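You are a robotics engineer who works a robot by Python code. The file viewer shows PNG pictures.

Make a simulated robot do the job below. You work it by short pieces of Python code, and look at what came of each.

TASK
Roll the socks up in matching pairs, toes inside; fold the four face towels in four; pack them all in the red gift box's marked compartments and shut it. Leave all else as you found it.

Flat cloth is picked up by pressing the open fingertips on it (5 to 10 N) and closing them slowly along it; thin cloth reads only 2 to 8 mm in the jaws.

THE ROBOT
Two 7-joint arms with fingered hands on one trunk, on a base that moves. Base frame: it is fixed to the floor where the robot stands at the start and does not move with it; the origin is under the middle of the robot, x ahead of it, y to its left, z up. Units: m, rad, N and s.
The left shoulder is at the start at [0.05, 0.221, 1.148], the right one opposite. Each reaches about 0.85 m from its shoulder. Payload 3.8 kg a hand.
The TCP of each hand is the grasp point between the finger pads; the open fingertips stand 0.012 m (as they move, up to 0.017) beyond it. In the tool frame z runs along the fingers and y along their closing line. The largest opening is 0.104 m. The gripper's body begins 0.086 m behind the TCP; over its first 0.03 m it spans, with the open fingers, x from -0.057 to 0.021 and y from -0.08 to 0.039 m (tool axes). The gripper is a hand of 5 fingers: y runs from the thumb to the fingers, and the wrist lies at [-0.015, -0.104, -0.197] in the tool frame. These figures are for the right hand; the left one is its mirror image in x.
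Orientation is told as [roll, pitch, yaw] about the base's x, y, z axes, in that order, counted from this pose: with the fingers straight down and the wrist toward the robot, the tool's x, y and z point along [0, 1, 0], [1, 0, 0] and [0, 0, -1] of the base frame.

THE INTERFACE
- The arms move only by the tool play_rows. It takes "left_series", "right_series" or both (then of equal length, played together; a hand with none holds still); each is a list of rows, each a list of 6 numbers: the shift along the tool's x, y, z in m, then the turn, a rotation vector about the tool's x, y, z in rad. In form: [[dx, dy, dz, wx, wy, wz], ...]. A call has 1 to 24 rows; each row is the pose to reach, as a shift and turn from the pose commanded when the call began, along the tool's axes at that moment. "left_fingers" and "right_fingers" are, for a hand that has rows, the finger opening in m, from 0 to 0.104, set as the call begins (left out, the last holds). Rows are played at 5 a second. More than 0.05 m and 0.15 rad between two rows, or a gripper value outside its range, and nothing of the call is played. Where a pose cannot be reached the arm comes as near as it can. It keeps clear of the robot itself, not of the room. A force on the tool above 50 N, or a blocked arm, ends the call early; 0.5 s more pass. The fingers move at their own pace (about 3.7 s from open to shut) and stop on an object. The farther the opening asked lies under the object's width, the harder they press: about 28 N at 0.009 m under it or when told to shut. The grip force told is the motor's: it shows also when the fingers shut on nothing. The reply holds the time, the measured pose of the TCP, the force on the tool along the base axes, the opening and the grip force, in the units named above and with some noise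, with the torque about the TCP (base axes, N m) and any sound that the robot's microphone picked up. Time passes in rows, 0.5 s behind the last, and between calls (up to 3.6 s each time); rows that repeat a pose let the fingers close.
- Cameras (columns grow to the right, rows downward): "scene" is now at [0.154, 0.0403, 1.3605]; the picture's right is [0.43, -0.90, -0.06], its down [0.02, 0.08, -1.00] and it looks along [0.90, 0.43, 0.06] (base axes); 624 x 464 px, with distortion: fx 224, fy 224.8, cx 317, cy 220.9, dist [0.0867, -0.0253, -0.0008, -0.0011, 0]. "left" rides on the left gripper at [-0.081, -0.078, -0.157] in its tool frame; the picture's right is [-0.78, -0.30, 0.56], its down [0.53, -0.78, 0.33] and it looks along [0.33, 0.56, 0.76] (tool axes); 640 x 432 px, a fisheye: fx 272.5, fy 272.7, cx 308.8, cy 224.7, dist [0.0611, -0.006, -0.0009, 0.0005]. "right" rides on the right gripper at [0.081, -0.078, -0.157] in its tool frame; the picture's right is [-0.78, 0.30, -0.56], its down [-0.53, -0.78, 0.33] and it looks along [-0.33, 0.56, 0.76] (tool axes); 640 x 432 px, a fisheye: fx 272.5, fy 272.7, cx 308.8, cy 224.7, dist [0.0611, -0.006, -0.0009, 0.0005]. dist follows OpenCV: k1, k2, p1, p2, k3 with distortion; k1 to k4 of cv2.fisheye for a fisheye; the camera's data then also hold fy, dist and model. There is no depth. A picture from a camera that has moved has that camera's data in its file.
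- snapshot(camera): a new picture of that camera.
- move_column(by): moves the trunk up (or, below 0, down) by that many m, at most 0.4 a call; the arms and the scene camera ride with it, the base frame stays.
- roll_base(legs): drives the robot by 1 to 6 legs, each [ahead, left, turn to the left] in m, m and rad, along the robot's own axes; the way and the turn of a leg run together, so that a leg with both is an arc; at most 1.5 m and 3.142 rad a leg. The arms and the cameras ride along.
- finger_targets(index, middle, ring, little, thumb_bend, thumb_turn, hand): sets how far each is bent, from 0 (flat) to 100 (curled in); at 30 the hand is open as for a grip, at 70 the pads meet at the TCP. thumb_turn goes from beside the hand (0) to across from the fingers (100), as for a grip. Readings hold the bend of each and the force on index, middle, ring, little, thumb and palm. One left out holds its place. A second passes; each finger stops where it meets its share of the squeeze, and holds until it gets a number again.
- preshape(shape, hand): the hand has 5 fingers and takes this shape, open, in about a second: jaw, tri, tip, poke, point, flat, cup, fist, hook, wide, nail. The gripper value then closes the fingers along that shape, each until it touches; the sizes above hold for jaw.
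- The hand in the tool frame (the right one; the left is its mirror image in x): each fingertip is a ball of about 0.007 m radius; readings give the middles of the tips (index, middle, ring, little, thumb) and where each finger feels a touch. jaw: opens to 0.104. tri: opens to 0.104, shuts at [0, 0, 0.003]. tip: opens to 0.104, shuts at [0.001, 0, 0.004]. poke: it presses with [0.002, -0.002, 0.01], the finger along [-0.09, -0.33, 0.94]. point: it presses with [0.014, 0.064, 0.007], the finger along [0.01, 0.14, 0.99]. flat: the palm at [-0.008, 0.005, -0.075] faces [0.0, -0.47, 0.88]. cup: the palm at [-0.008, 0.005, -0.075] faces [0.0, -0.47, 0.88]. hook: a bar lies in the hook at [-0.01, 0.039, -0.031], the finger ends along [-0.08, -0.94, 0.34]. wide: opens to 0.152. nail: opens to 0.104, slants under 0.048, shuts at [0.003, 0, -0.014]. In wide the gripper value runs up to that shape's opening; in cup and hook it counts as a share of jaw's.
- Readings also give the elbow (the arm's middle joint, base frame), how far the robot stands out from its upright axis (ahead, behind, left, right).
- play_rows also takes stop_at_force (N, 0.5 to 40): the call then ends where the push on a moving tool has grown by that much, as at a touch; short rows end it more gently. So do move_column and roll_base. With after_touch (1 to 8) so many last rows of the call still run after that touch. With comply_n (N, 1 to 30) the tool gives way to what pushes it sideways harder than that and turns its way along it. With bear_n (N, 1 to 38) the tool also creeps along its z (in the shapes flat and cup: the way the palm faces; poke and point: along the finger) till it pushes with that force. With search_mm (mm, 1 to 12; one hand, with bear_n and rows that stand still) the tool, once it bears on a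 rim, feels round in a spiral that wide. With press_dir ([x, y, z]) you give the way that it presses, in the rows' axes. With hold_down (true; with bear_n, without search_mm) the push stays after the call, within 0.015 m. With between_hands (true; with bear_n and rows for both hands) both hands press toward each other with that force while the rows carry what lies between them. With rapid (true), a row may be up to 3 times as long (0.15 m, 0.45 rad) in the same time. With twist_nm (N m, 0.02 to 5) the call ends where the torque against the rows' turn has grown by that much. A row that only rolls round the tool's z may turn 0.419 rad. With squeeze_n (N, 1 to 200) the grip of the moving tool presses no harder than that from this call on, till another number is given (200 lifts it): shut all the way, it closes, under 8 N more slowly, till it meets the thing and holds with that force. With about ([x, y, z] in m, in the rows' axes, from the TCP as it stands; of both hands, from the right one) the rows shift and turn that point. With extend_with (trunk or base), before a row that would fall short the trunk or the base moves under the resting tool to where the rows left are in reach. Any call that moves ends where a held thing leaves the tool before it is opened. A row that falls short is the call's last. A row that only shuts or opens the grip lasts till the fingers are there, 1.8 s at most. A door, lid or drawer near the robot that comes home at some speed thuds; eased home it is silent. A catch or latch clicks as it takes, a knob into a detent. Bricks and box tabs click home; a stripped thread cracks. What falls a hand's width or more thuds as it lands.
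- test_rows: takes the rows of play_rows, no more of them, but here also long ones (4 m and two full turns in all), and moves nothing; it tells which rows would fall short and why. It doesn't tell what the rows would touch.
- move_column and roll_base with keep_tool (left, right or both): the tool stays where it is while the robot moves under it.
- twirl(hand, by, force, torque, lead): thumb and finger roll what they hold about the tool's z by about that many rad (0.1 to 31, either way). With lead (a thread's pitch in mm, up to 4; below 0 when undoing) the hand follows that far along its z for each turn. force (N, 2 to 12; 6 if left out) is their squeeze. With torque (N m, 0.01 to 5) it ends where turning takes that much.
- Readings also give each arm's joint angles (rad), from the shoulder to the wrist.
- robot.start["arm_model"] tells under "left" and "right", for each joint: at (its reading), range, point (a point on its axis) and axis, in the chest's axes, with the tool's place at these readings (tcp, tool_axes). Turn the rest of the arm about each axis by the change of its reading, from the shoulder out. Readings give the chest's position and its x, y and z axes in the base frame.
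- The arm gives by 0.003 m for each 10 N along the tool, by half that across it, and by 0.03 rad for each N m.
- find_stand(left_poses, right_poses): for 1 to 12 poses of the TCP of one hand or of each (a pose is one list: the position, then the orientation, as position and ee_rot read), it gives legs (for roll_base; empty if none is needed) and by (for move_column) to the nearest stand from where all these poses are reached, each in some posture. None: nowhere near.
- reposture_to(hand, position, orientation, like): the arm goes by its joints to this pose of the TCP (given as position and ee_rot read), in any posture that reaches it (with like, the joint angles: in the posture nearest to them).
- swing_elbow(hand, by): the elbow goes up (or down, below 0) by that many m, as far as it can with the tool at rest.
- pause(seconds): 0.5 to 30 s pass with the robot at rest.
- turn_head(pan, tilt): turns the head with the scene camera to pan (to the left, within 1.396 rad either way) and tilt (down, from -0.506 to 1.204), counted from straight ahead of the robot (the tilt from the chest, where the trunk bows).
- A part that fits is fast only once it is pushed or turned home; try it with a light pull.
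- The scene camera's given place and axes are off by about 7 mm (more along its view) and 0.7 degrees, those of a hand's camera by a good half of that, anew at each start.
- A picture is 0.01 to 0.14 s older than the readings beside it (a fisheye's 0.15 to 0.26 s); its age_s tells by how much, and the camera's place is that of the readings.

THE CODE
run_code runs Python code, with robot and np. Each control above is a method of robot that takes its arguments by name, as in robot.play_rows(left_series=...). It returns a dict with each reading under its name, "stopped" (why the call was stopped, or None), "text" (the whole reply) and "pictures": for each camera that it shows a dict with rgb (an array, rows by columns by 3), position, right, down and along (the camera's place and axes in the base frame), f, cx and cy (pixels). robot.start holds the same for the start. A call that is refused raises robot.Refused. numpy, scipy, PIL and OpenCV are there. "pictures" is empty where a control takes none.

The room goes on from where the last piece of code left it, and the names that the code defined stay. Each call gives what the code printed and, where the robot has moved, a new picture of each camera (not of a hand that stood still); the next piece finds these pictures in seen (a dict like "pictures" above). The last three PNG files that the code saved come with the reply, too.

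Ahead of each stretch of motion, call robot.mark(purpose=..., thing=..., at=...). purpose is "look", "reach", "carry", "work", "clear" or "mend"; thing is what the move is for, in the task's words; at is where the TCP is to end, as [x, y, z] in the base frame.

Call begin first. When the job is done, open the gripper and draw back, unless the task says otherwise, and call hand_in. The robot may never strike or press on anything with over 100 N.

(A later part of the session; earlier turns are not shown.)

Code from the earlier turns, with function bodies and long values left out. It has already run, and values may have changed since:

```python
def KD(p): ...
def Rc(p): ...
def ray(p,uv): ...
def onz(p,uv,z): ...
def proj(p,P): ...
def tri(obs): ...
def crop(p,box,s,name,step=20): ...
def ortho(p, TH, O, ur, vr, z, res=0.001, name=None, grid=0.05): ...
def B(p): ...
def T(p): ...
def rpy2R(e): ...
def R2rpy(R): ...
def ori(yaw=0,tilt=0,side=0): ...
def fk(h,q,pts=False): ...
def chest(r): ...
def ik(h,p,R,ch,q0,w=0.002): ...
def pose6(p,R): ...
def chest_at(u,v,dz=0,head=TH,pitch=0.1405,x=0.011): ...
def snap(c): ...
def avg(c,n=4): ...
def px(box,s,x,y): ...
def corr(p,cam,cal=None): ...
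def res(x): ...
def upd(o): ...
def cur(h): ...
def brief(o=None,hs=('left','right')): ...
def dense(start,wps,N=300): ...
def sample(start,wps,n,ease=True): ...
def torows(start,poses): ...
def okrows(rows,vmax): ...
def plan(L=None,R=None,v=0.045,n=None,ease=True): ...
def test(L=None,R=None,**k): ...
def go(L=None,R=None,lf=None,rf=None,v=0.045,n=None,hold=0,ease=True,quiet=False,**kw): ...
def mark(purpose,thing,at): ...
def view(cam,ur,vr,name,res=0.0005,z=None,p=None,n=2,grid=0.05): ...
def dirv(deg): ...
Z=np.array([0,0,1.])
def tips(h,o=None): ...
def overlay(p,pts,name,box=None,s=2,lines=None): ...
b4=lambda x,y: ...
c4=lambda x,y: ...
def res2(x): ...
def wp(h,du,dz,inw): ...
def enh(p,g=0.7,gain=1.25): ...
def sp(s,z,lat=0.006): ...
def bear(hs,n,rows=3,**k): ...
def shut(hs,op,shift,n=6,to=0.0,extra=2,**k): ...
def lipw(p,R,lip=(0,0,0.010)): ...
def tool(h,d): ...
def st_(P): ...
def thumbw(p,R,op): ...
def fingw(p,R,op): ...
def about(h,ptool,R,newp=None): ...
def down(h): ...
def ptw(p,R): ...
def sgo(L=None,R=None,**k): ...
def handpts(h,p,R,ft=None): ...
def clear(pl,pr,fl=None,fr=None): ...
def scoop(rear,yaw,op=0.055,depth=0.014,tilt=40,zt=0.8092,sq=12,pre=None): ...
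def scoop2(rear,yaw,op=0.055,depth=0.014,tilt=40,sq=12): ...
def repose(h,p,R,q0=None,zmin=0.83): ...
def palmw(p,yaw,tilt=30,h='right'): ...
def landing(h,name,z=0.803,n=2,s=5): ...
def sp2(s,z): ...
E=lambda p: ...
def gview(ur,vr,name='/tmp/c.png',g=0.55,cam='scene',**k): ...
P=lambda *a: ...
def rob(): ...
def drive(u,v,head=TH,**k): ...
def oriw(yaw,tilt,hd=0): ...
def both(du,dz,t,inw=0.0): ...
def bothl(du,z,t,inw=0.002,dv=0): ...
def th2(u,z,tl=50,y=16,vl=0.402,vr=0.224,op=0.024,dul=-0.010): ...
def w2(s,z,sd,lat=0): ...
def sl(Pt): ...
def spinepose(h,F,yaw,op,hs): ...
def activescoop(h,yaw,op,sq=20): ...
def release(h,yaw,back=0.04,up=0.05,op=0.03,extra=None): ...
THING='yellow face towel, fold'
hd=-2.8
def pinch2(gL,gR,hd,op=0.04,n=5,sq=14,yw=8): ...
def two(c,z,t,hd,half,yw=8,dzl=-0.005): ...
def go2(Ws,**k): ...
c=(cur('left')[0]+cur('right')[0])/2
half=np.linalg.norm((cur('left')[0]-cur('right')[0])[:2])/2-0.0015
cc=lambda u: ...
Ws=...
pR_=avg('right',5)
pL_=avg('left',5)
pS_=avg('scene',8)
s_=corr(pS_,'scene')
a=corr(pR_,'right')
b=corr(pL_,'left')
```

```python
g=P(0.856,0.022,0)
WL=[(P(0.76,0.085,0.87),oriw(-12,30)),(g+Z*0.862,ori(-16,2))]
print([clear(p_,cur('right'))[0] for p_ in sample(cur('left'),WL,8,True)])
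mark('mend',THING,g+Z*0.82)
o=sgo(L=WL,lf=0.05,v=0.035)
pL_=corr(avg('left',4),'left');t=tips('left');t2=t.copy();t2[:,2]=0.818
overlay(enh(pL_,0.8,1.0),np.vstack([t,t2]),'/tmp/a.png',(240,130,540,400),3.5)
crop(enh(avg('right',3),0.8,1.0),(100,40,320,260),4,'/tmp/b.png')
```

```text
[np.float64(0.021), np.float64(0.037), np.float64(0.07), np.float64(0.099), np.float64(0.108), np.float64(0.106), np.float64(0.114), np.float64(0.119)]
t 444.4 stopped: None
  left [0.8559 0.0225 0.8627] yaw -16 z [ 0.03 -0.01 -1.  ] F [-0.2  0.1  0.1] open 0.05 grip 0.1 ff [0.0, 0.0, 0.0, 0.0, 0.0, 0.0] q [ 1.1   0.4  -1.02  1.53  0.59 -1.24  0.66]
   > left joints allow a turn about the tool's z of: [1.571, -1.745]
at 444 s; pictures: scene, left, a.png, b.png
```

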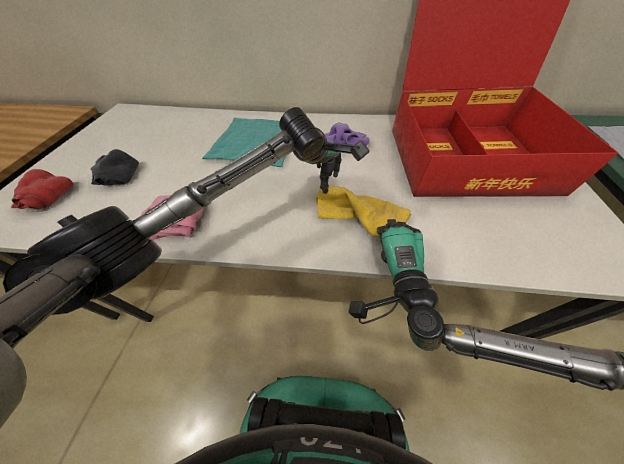

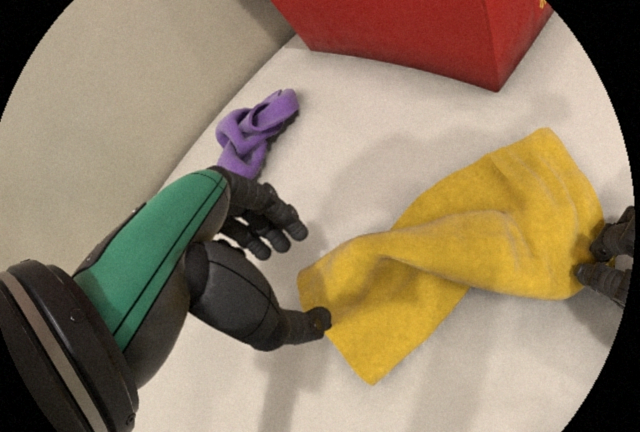

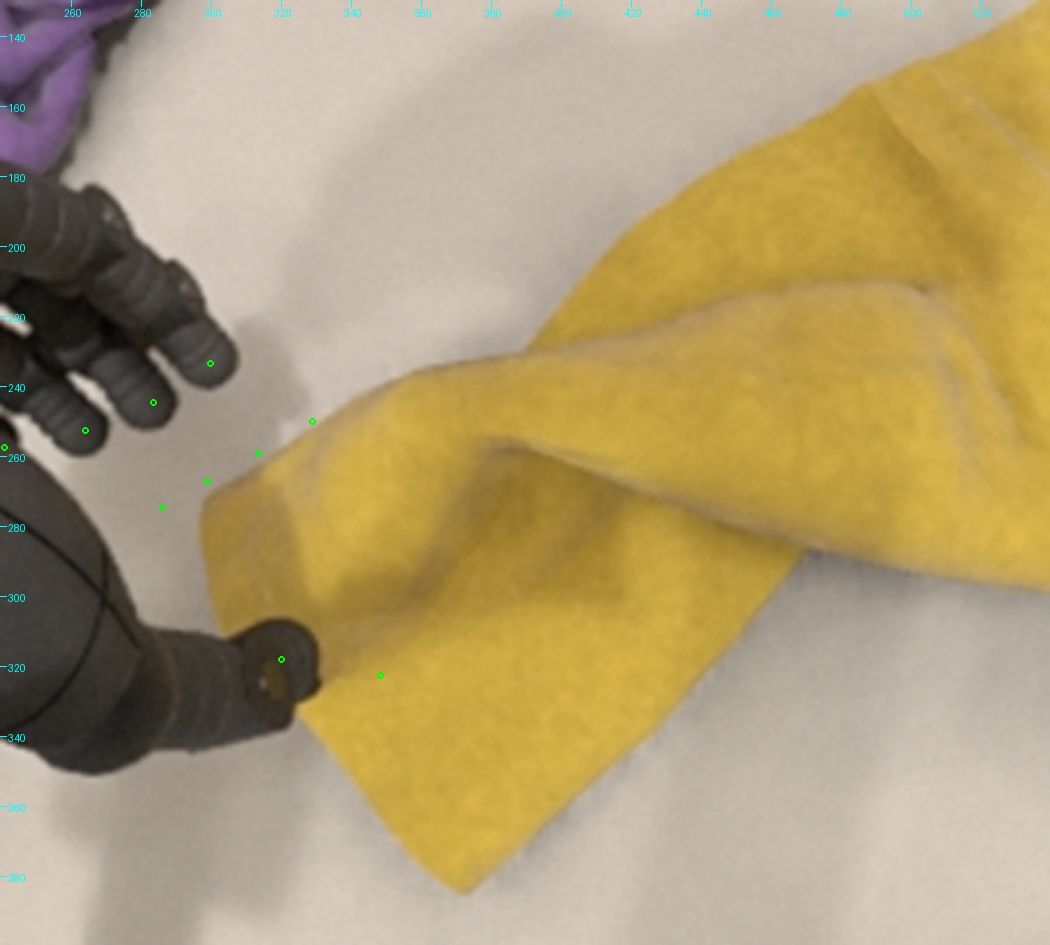

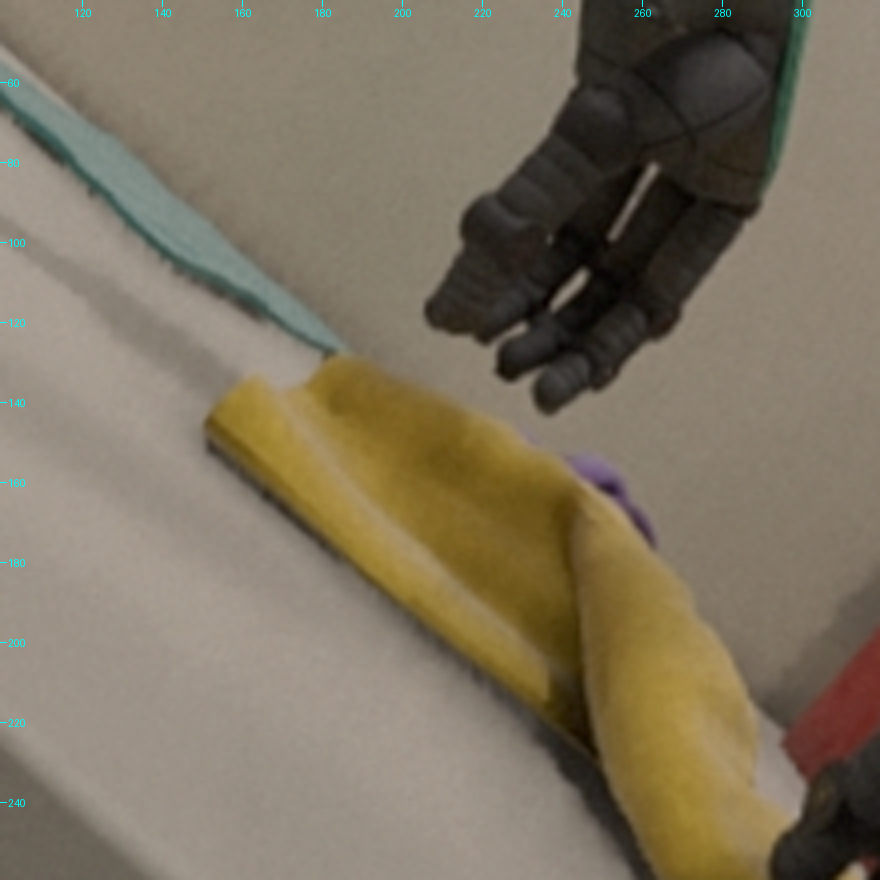

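```python
g=P(0.864,0.020,0)
mark('mend',THING,g+Z*0.82)
o=go(L=[(g+Z*0.85,None),(g+Z*0.821,None)],v=0.015,quiet=True)
o=upd(robot.play_rows(left_series=[[0]*6]*11,left_fingers=0.0,squeeze_n=24));brief(o,['left'])
crop(enh(avg('left',3),0.8,1.0),(240,130,540,400),3.5,'/tmp/a.png')
c=P(0.83,-0.025,0);half=0.108
W1=(lipw(P(0.86,0.04,0.87),ori(-13,4)),lipw(P(0.79,-0.125,0.875),oriw(8,25)))
W2=two(c,0.96,4,0,half-0.004)
print([clear(*w) for w in (W1,W2)])
o=go2([W1,W2],v=0.03,squeeze_n=24)
crop(enh(avg('scene',3),0.8,1.0),(240,110,440,270),5,'/tmp/c.png')
```

```text
t 450.4 stopped: None
  left [0.8644 0.0195 0.821 ] yaw -16 z [ 0.03 -0.01 -1.  ] F [-0.3 -0.1  1.1] open 0.0 grip 24.5 ff [0.1, 0.0, 0.0, 0.0, 0.0, 0.0] q [ 1.07  0.38 -1.07  1.44  0.55 -1.13  0.66]
   > left joints allow a turn about the tool's z of: [1.396, -1.571]
[(np.float64(0.069), np.int64(15), np.int64(1)), (np.float64(0.013), np.int64(15), np.int64(15))]
t 453.0 stopped: None
  left [0.8292 0.0791 0.9648] yaw -8 z [ 0.07  0.   -1.  ] F [-0.1 -0.5 -0.5] open 0.0 grip 23.3 ff [0.1, 0.0, 0.0, 0.0, 0.0, 0.0] q [ 1.18  0.56 -0.92  1.81  0.65 -1.5   0.78]
  right [ 0.8298 -0.1295  0.9705] yaw 8 z [ 0.07 -0.   -1.  ] F [0.2 0.2 0.3] open 0.0 grip 24.1 ff [0.1, 0.1, 0.1, 0.1, 0.0, 0.1] q [ 1.48  0.81 -1.27  1.85  0.9  -1.28  0.89]
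   > left joints allow a turn about the tool's z of: [2.443, -2.443]
   > right joints allow a turn about the tool's z of: [2.618, -2.443]
at 454 s; pictures: scene, right, left, a.png, c.png
```

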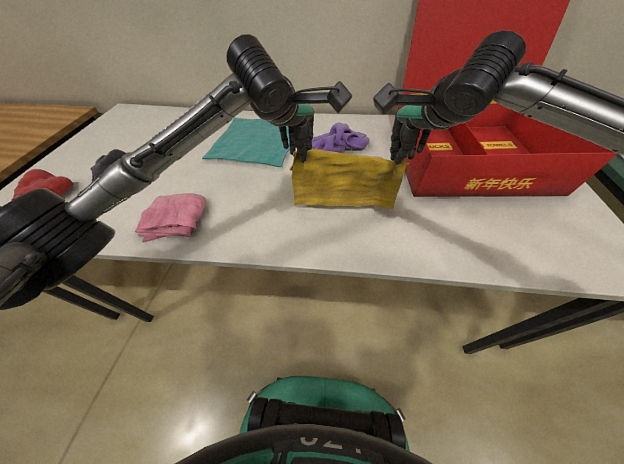

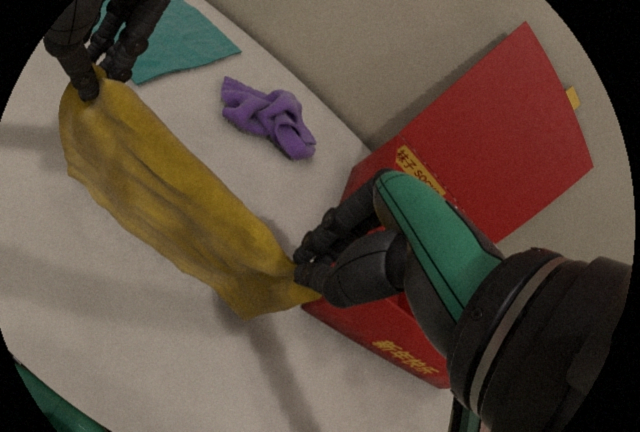

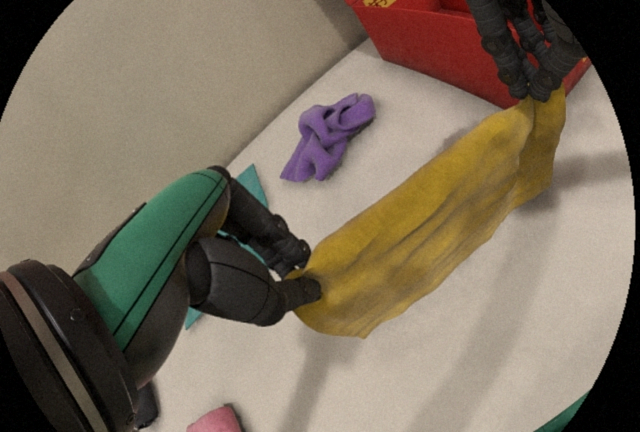

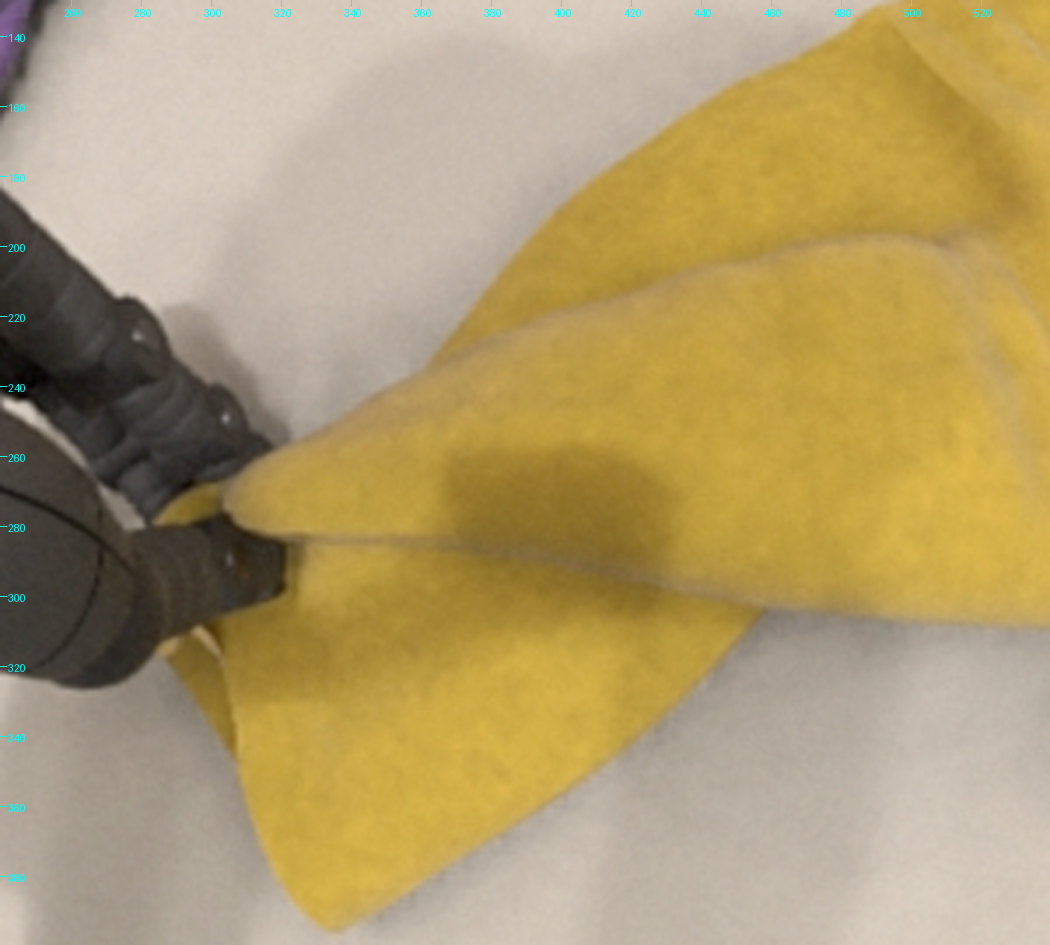

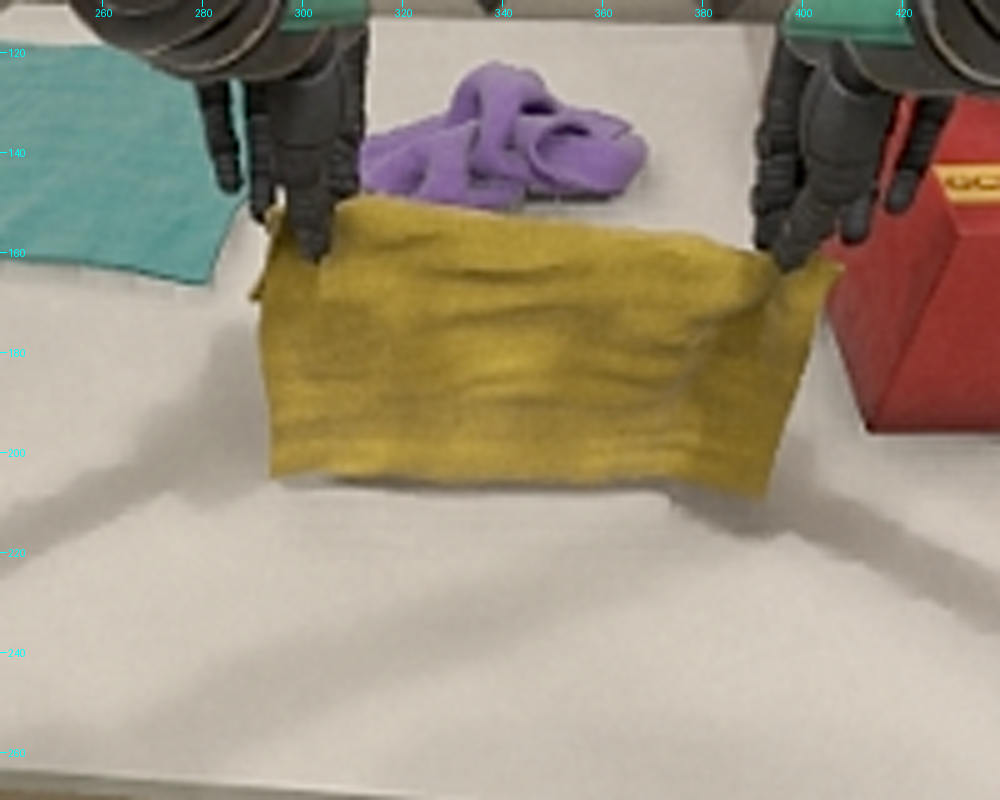

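```python
pR_=avg('right',4);pL_=avg('left',4);pS_=avg('scene',6)
s_=corr(pS_,'scene');a=corr(pR_,'right');b=corr(pL_,'left')
for nm,obs in [('NL',[(s_,(294,205)),(b,(362,337)),(a,(68,172))]),('NR',[(s_,(392,209)),(b,(553,183)),(a,(243,319))])]:
    r_=tri(obs);print(nm,T(r_[0]).round(3),r_[1])
crop(enh(pS_,0.9,1.0),(270,130,340,215),10,'/tmp/c.png');crop(enh(pR_),(30,40,200,240),5,'/tmp/a.png');crop(enh(pL_,0.8,1),(260,220,420,360),6,'/tmp/b.png')
```

```text
NL [0.816 0.119 0.807] [0.0033, 0.0038, 0.0031]
NR [ 0.814 -0.153  0.814] [0.0023, 0.0033, 0.0039]
at 456 s; pictures: c.png, a.png, b.png
```

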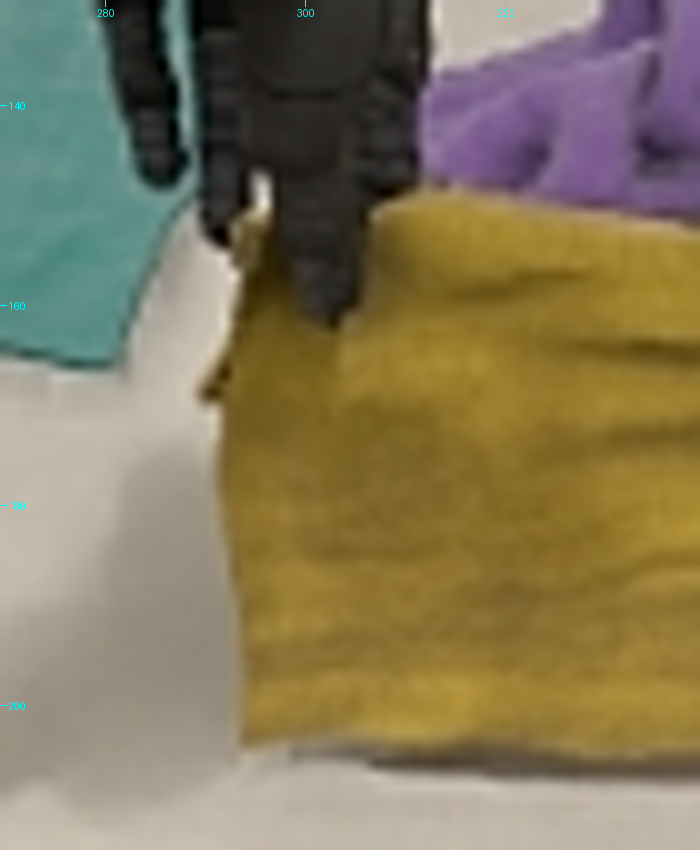

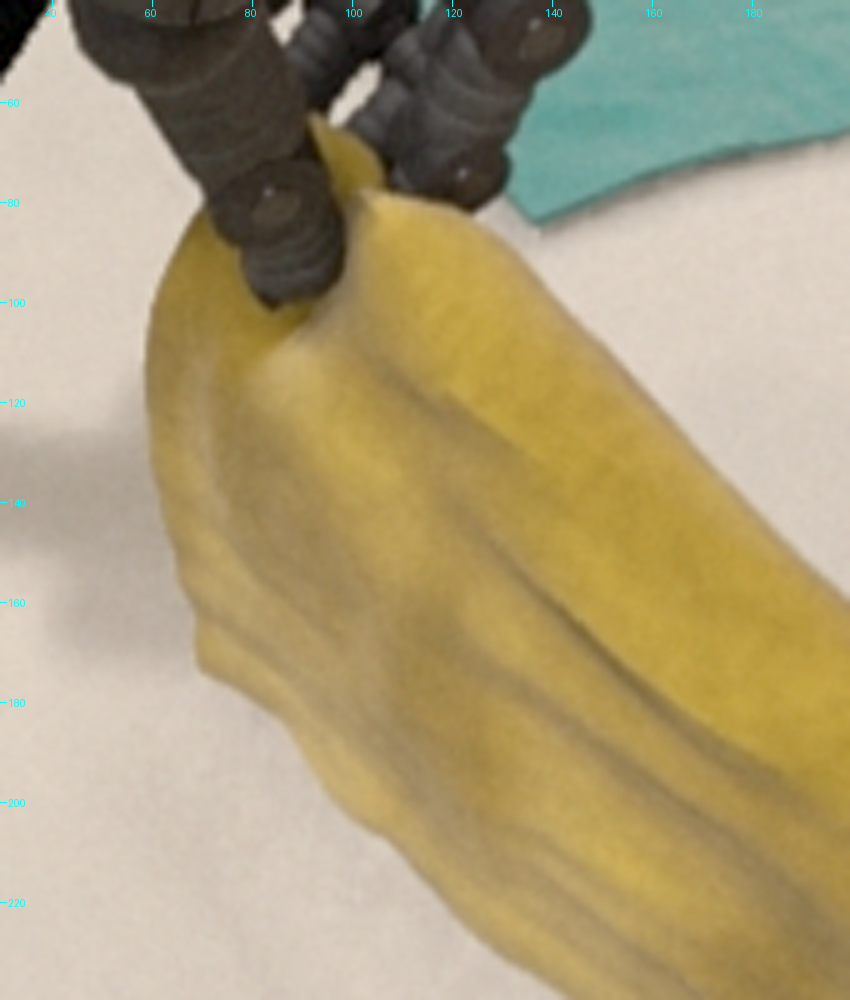

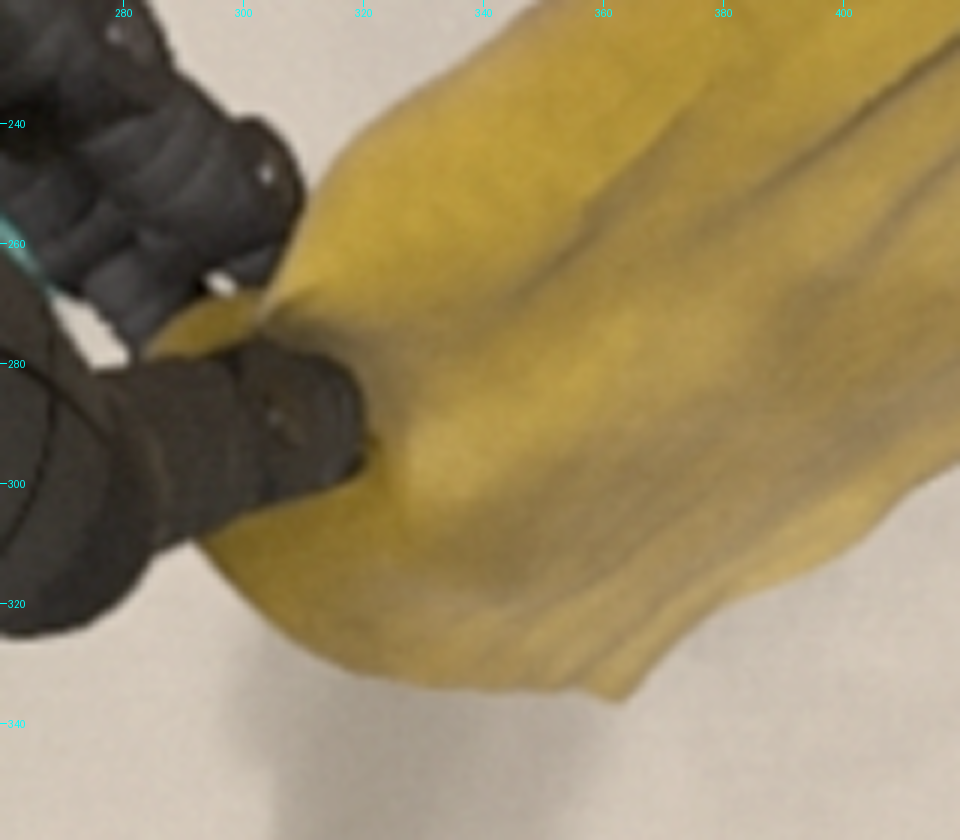

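```python
half=0.102;cc=lambda u:P(u,-0.02,0)
Ws=[two(cc(0.86),0.96,22,0,half,yw=11),two(cc(0.855),0.935,38,0,half,yw=11),two(cc(0.81),0.90,44,0,half,yw=11)]
print([clear(*w)[0] for w in Ws])
mark('work',THING,two(cc(0.735),0.82,48,0,half)[1][0])
o=go2(Ws,v=0.025)
crop(enh(avg('scene',3),0.8,1.0),(240,130,440,290),5,'/tmp/c.png')
```

```text
[np.float64(0.019), np.float64(0.019), np.float64(0.019)]
t 458.7 stopped: None
  left [0.8026 0.0817 0.902 ] yaw -15 z [ 0.69  0.   -0.72] F [-0.2 -0.3 -0.5] open 0.0 grip 24.2 ff [0.1, 0.0, 0.1, 0.0, 0.0, 0.0] q [ 0.71  0.77 -1.07  2.11 -0.46 -1.04  1.23]
  right [ 0.8023 -0.1212  0.9062] yaw 15 z [ 0.69 -0.   -0.72] F [0.2 0.3 0.1] open 0.0 grip 24.2 ff [0.1, 0.0, 0.1, 0.1, 0.0, 0.0] q [ 1.06  0.96 -1.43  2.15 -0.41 -1.07  1.5 ]
   > left joints allow a turn about the tool's z of: [5.061, -2.269]
   > right joints allow a turn about the tool's z of: [2.443, -1.396]
at 459 s; pictures: scene, right, left, c.png
```

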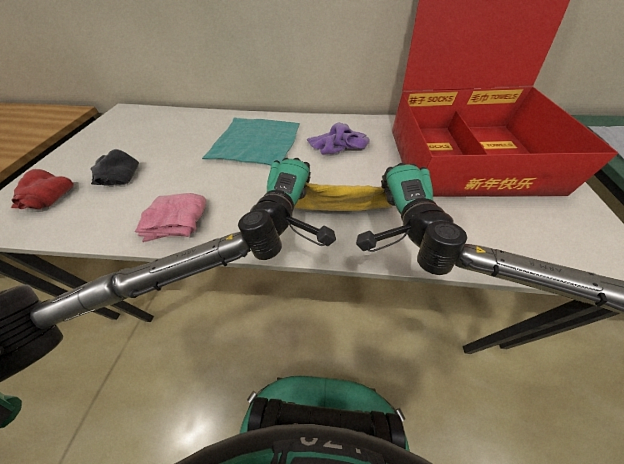

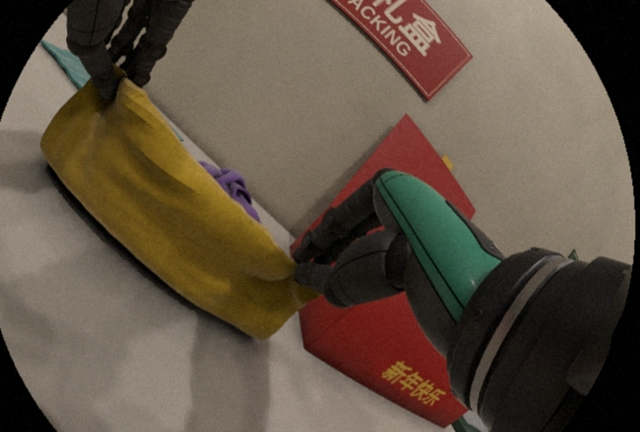

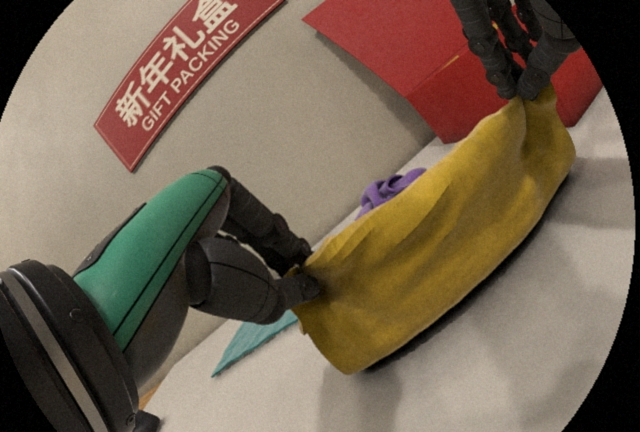

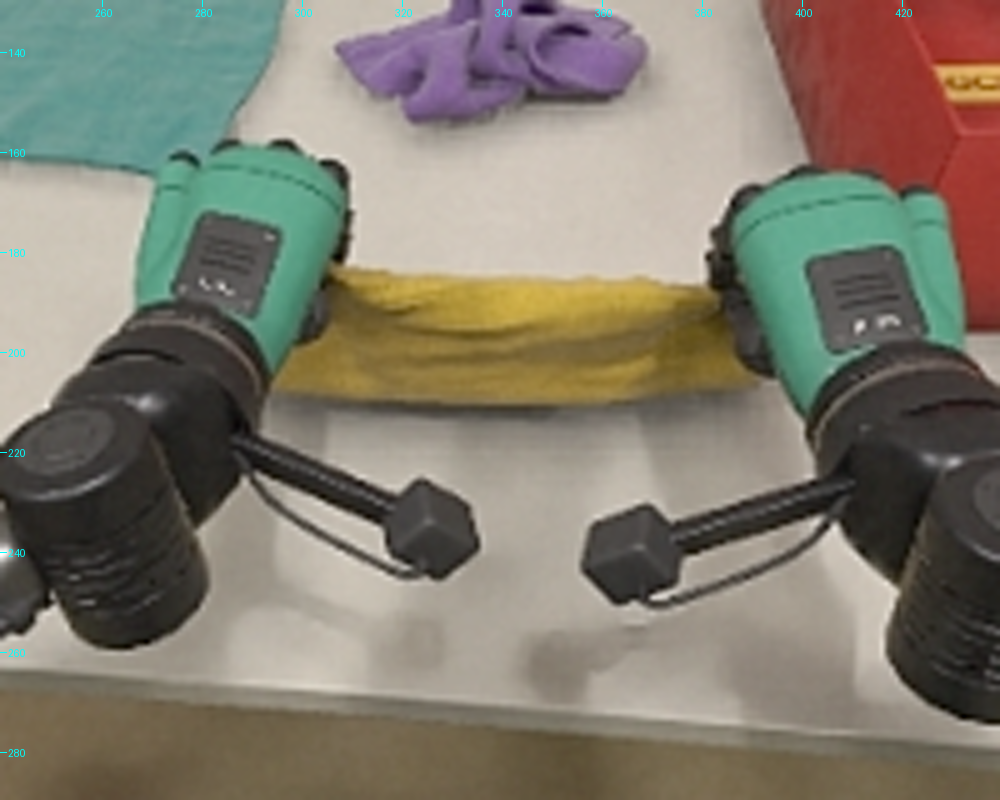

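```python
Ws=[two(cc(0.755),0.86,46,0,half,yw=11),two(cc(0.715),0.821,46,0,half,yw=11)]
o=go2(Ws,v=0.022)
gview((0.62,1.0),(-0.2,0.18),g=0.8,res=0.0005)
```

```text
t 461.0 stopped: None
  left [0.708  0.0822 0.8232] yaw -16 z [ 0.72 -0.   -0.7 ] F [-0.2 -0.3  0.1] open 0.0 grip 24.2 ff [0.0, 0.0, 0.0, 0.0, 0.1, 0.0] q [ 0.44  0.84 -1.2   2.17 -0.92 -1.1   1.48]
  right [ 0.7081 -0.1222  0.8286] yaw 16 z [ 0.72 -0.   -0.7 ] F [0.3 0.1 0.2] open 0.0 grip 24.1 ff [0.0, 0.1, 0.1, 0.0, 0.1, 0.1] q [ 0.82  1.   -1.59  2.22 -0.84 -1.22  1.68]
   > left joints allow a turn about the tool's z of: [5.411, -2.269]
   > right joints allow a turn about the tool's z of: [2.793, -1.745]
at 461 s; pictures: scene, right, left, c.png
```

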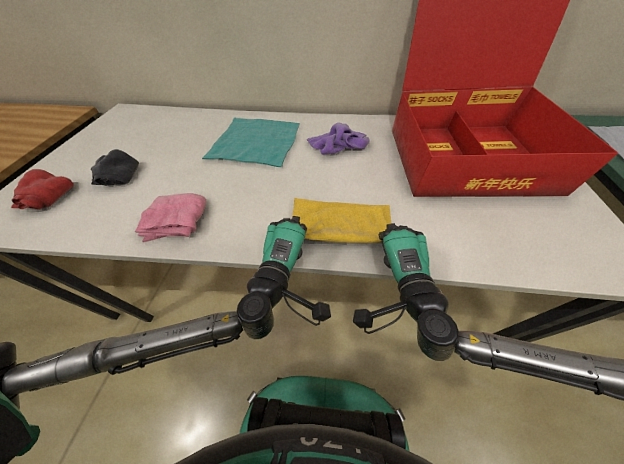

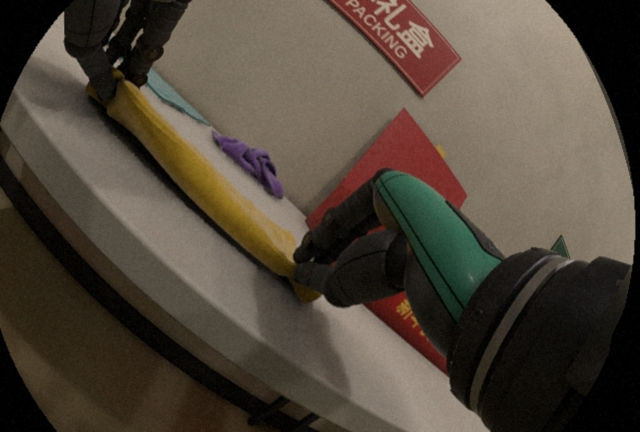

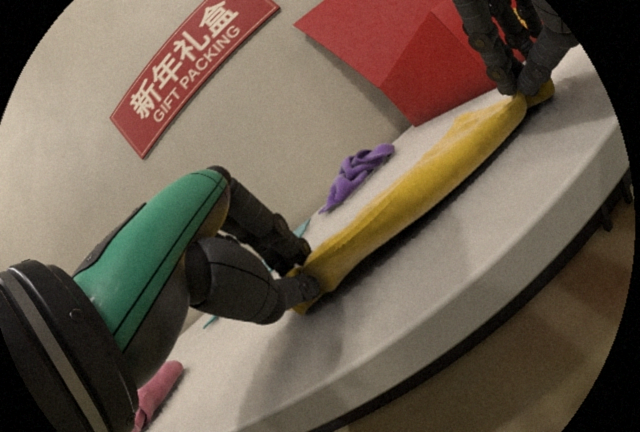

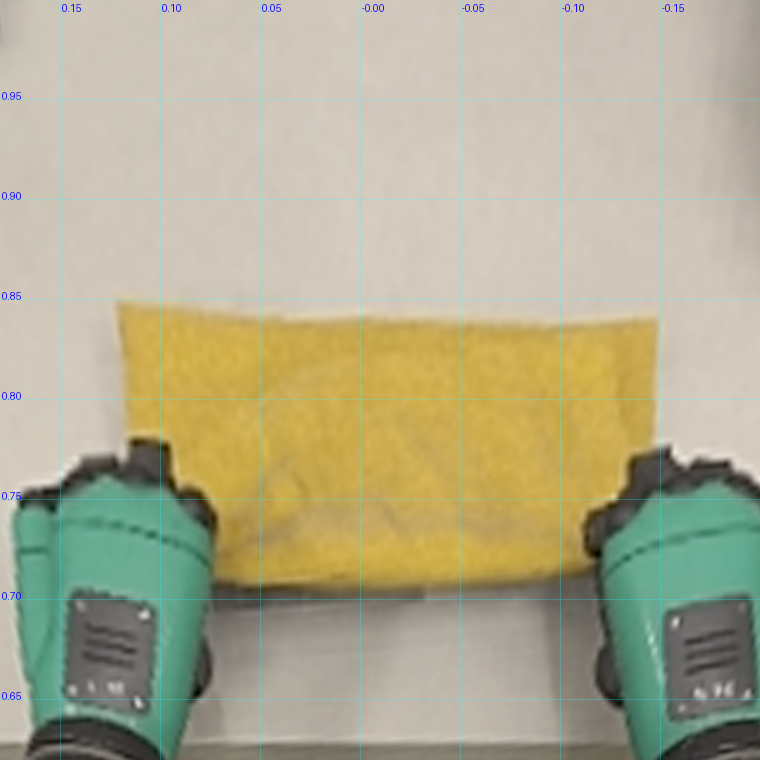

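```python
def release2(back=0.02,op=0.03,WL=None,WR=None,hd=0):
    D=dirv(hd);mark('clear',THING,WR[-1][0])
    go(L=[(tool('left',[0,op/2-0.003,0])-D*0.010+Z*0.001,None)],R=[(tool('right',[0,op/2-0.003,0])-D*0.010+Z*0.001,None)],lf=op,rf=op,n=4,quiet=True)
    return sgo(L=[(cur('left')[0]-D*back+Z*0.004,None)]+WL,R=[(cur('right')[0]-D*back+Z*0.004,None)]+WR,v=0.03)
o=release2(WL=[(P(0.70,0.12,0.87),oriw(-12,34)),(P(0.76,0.15,0.89),ori(-20,12))],WR=[(P(0.70,-0.14,0.87),oriw(14,34)),(P(0.76,-0.15,0.89),ori(30,12))])
pR_=avg('right',4);pL_=avg('left',4)
crop(enh(pL_,0.8,1.0),(300,60,620,360),3.5,'/tmp/a.png');crop(enh(pR_,0.8,1.0),(60,100,340,380),3.5,'/tmp/b.png')
gview((0.62,0.95),(-0.2,0.18),g=0.8,res=0.0004)
```

```text
t 465.0 stopped: None
  left [0.7606 0.1497 0.8893] yaw -20 z [ 0.2  -0.07 -0.98] F [-0.2  0.   0. ] open 0.0316 grip 0.0 ff [0.0, 0.0, 0.0, 0.1, 0.1, 0.0] q [ 0.9   1.09 -0.97  2.17  0.65 -0.96  0.77]
  right [ 0.7604 -0.1502  0.8899] yaw 30 z [ 0.18  0.1  -0.98] F [ 0.  -0.1  0.4] open 0.031 grip 0.0 ff [0.0, 0.0, 0.0, 0.0, 0.0, 0.0] q [ 1.38  1.17 -1.48  2.12  0.85 -0.71  0.69]
   > left joints allow a turn about the tool's z of: [3.665, -2.269]
   > right joints allow a turn about the tool's z of: [2.443, -3.316]
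at 465 s; pictures: scene, right, left, a.png, b.png, c.png
```

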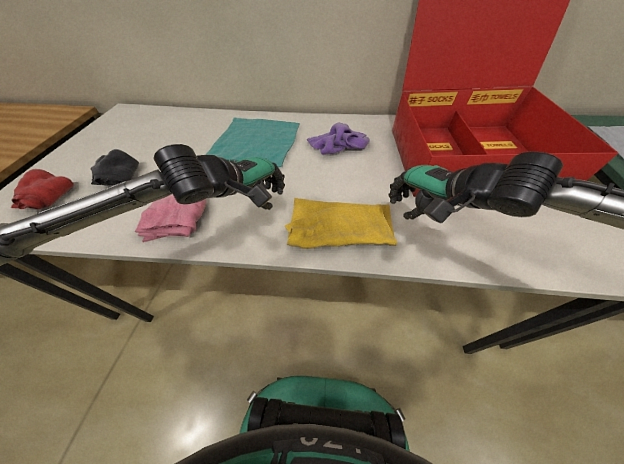

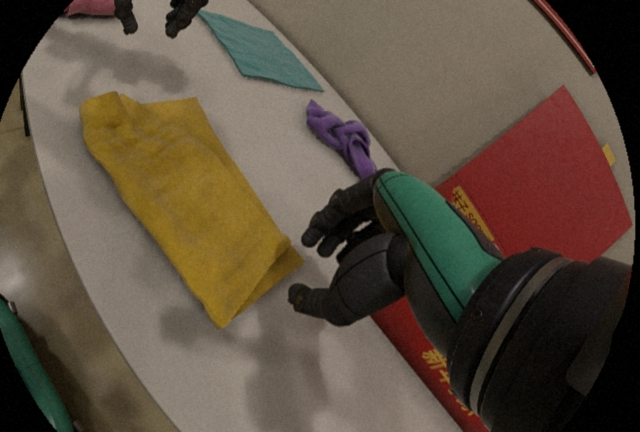

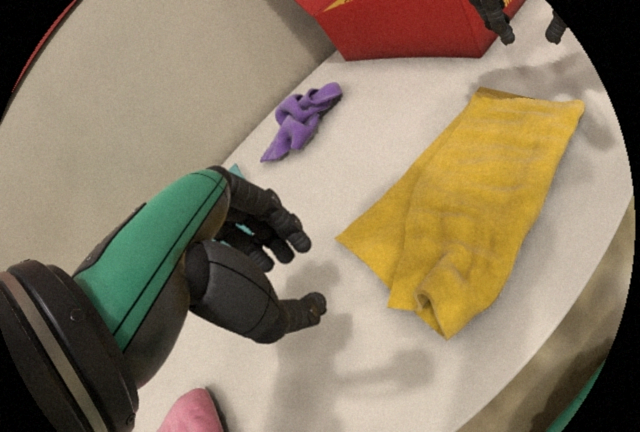

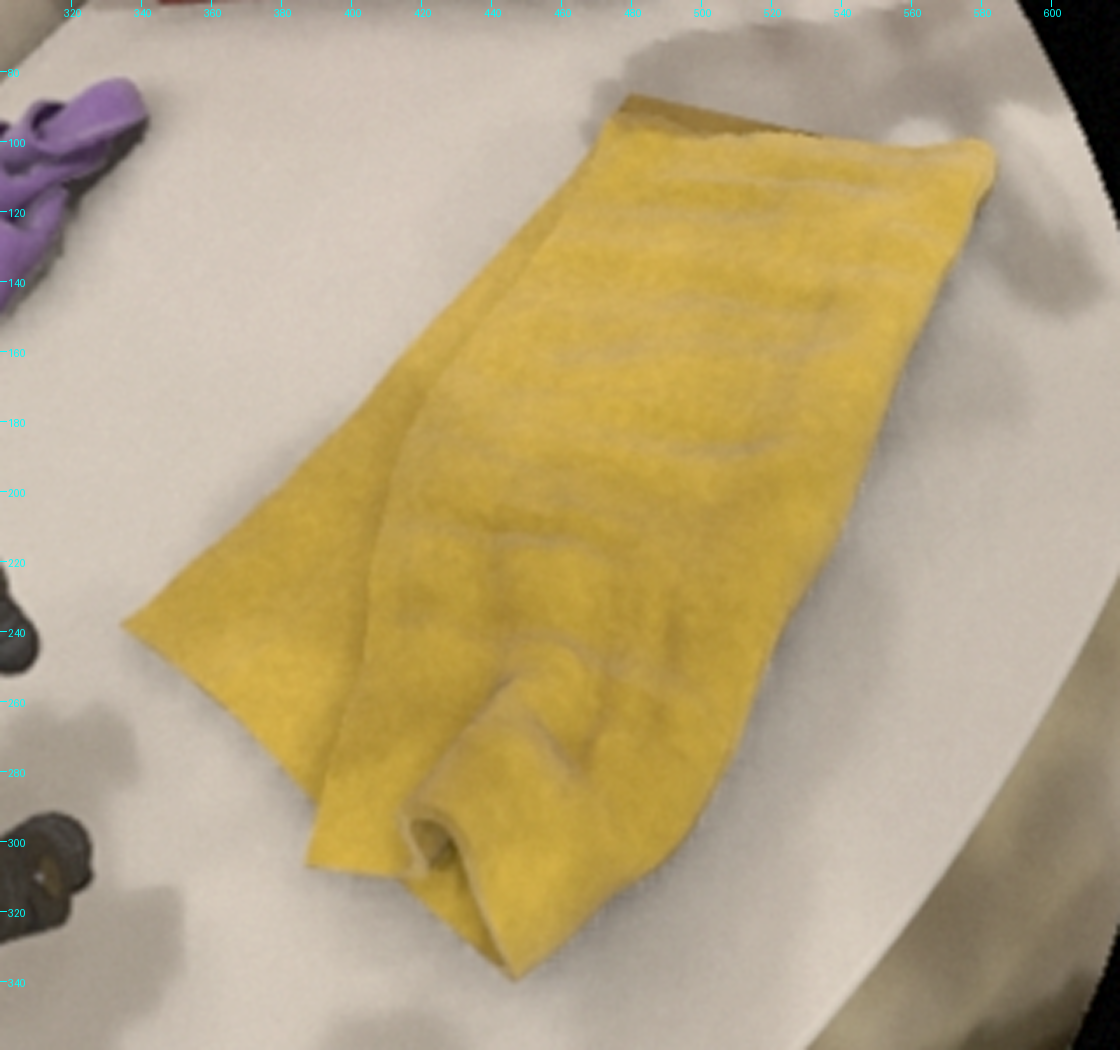

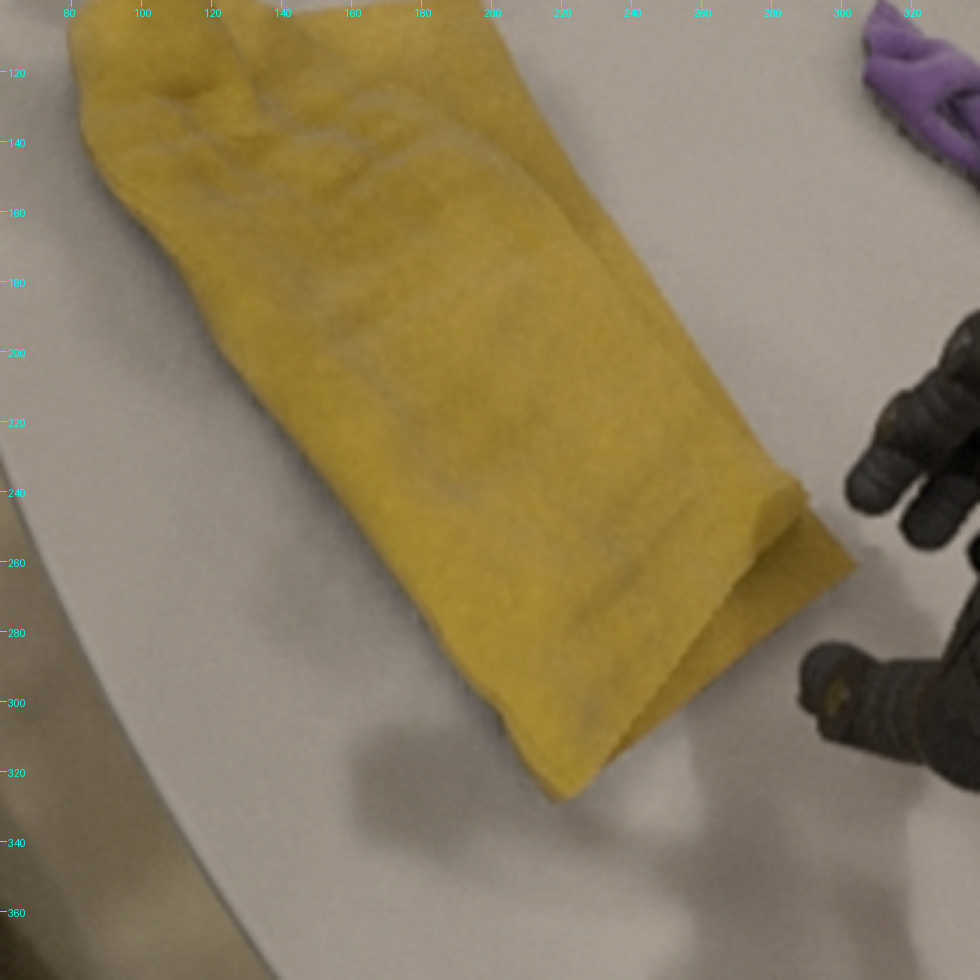

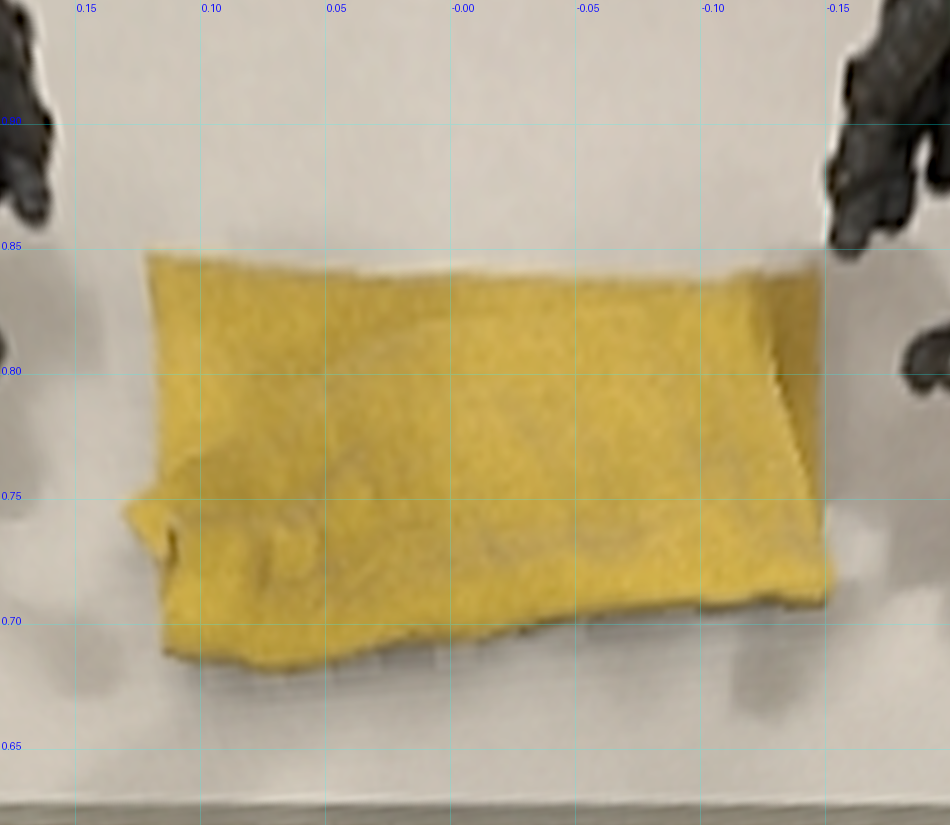

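```python
pS_=avg('scene',8);s_=corr(pS_,'scene');a=corr(pR_,'right');b=corr(pL_,'left')
crop(enh(pS_,0.9,1.0),(275,190,335,255),12,'/tmp/c.png',step=10);crop(enh(pR_,0.8,1.0),(60,70,210,170),7,'/tmp/b.png',step=10)
print(T(onz(b,(387,306),0.80)),T(onz(b,(335,238),0.80)),T(onz(b,(447,338),0.803)),[T(onz(b,(420,291),z)).round(3) for z in (0.815,0.825,0.835)])
```

```text
[[0.7451 0.1316 0.8   ]] [[0.8514 0.1228 0.8   ]] [[0.6863 0.1143 0.803 ]] [array([[0.725, 0.103, 0.815]]), array([[0.721, 0.103, 0.825]]), array([[0.716, 0.104, 0.835]])]
at 465 s; pictures: c.png, b.png
```

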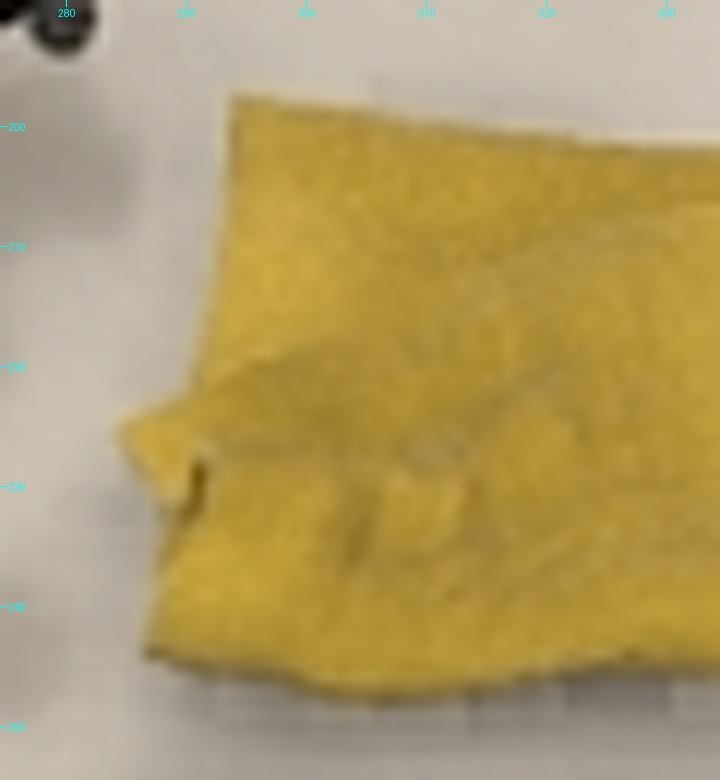

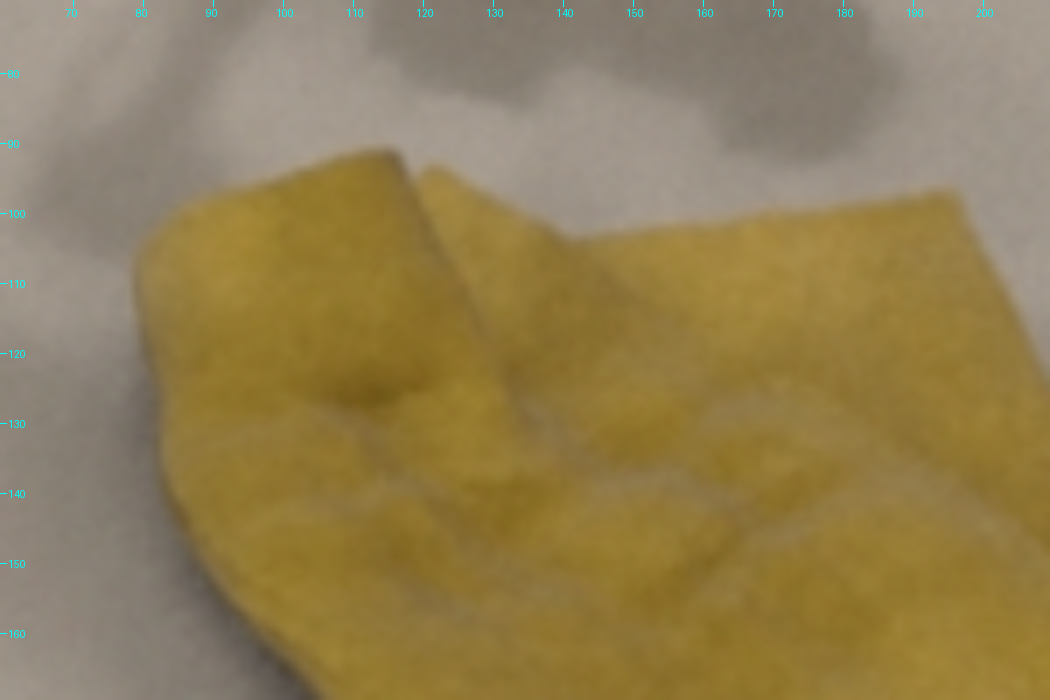

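```python
g=P(0.723,0.096,0);Rg=ori(-8,4)
mark('mend',THING,g+Z*0.815)
o=sgo(L=[(g+Z*0.85,Rg),(g+Z*0.8155,Rg)],lf=0.03,v=0.02,quiet=True)
o=upd(robot.play_rows(left_series=[[0]*6]*8,left_fingers=0.0,squeeze_n=22));brief(o,['left'])
W=[lipw(P(0.742,0.096,0.835),ori(-8,15)),lipw(P(0.795,0.097,0.842),ori(-8,35))]
o=sgo(L=W,v=0.018)
pR_=avg('right',4);pL_=avg('left',4)
crop(enh(pL_,0.8,1.0),(240,100,560,400),3.5,'/tmp/a.png');crop(enh(pR_,0.8,1.0),(60,40,340,340),3.5,'/tmp/b.png')
gview((0.62,0.95),(-0.2,0.18),g=0.8,res=0.0004)
```

```text
t 470.7 stopped: None
  left [0.7229 0.0965 0.8163] yaw -8 z [ 0.07 -0.01 -1.  ] F [-0.3  0.4  2.9] open 0.0 grip 22.0 ff [0.1, 0.2, 0.0, 0.0, 0.1, 0.0] q [ 0.84  0.83 -1.11  2.13  0.37 -1.28  1.06]
   > left joints allow a turn about the tool's z of: [3.84, -1.92]
t 472.6 stopped: None
  left [0.789  0.0979 0.8492] yaw -8 z [ 0.57 -0.08 -0.82] F [-0.6 -0.1  0. ] open 0.0 grip 21.9 ff [0.1, 0.1, 0.0, 0.1, 0.0, 0.1] q [ 0.7   0.85 -1.12  2.09 -0.34 -0.98  1.38]
   > left joints allow a turn about the tool's z of: [1.396, -2.269]
at 473 s; pictures: scene, left, a.png, b.png, c.png
```

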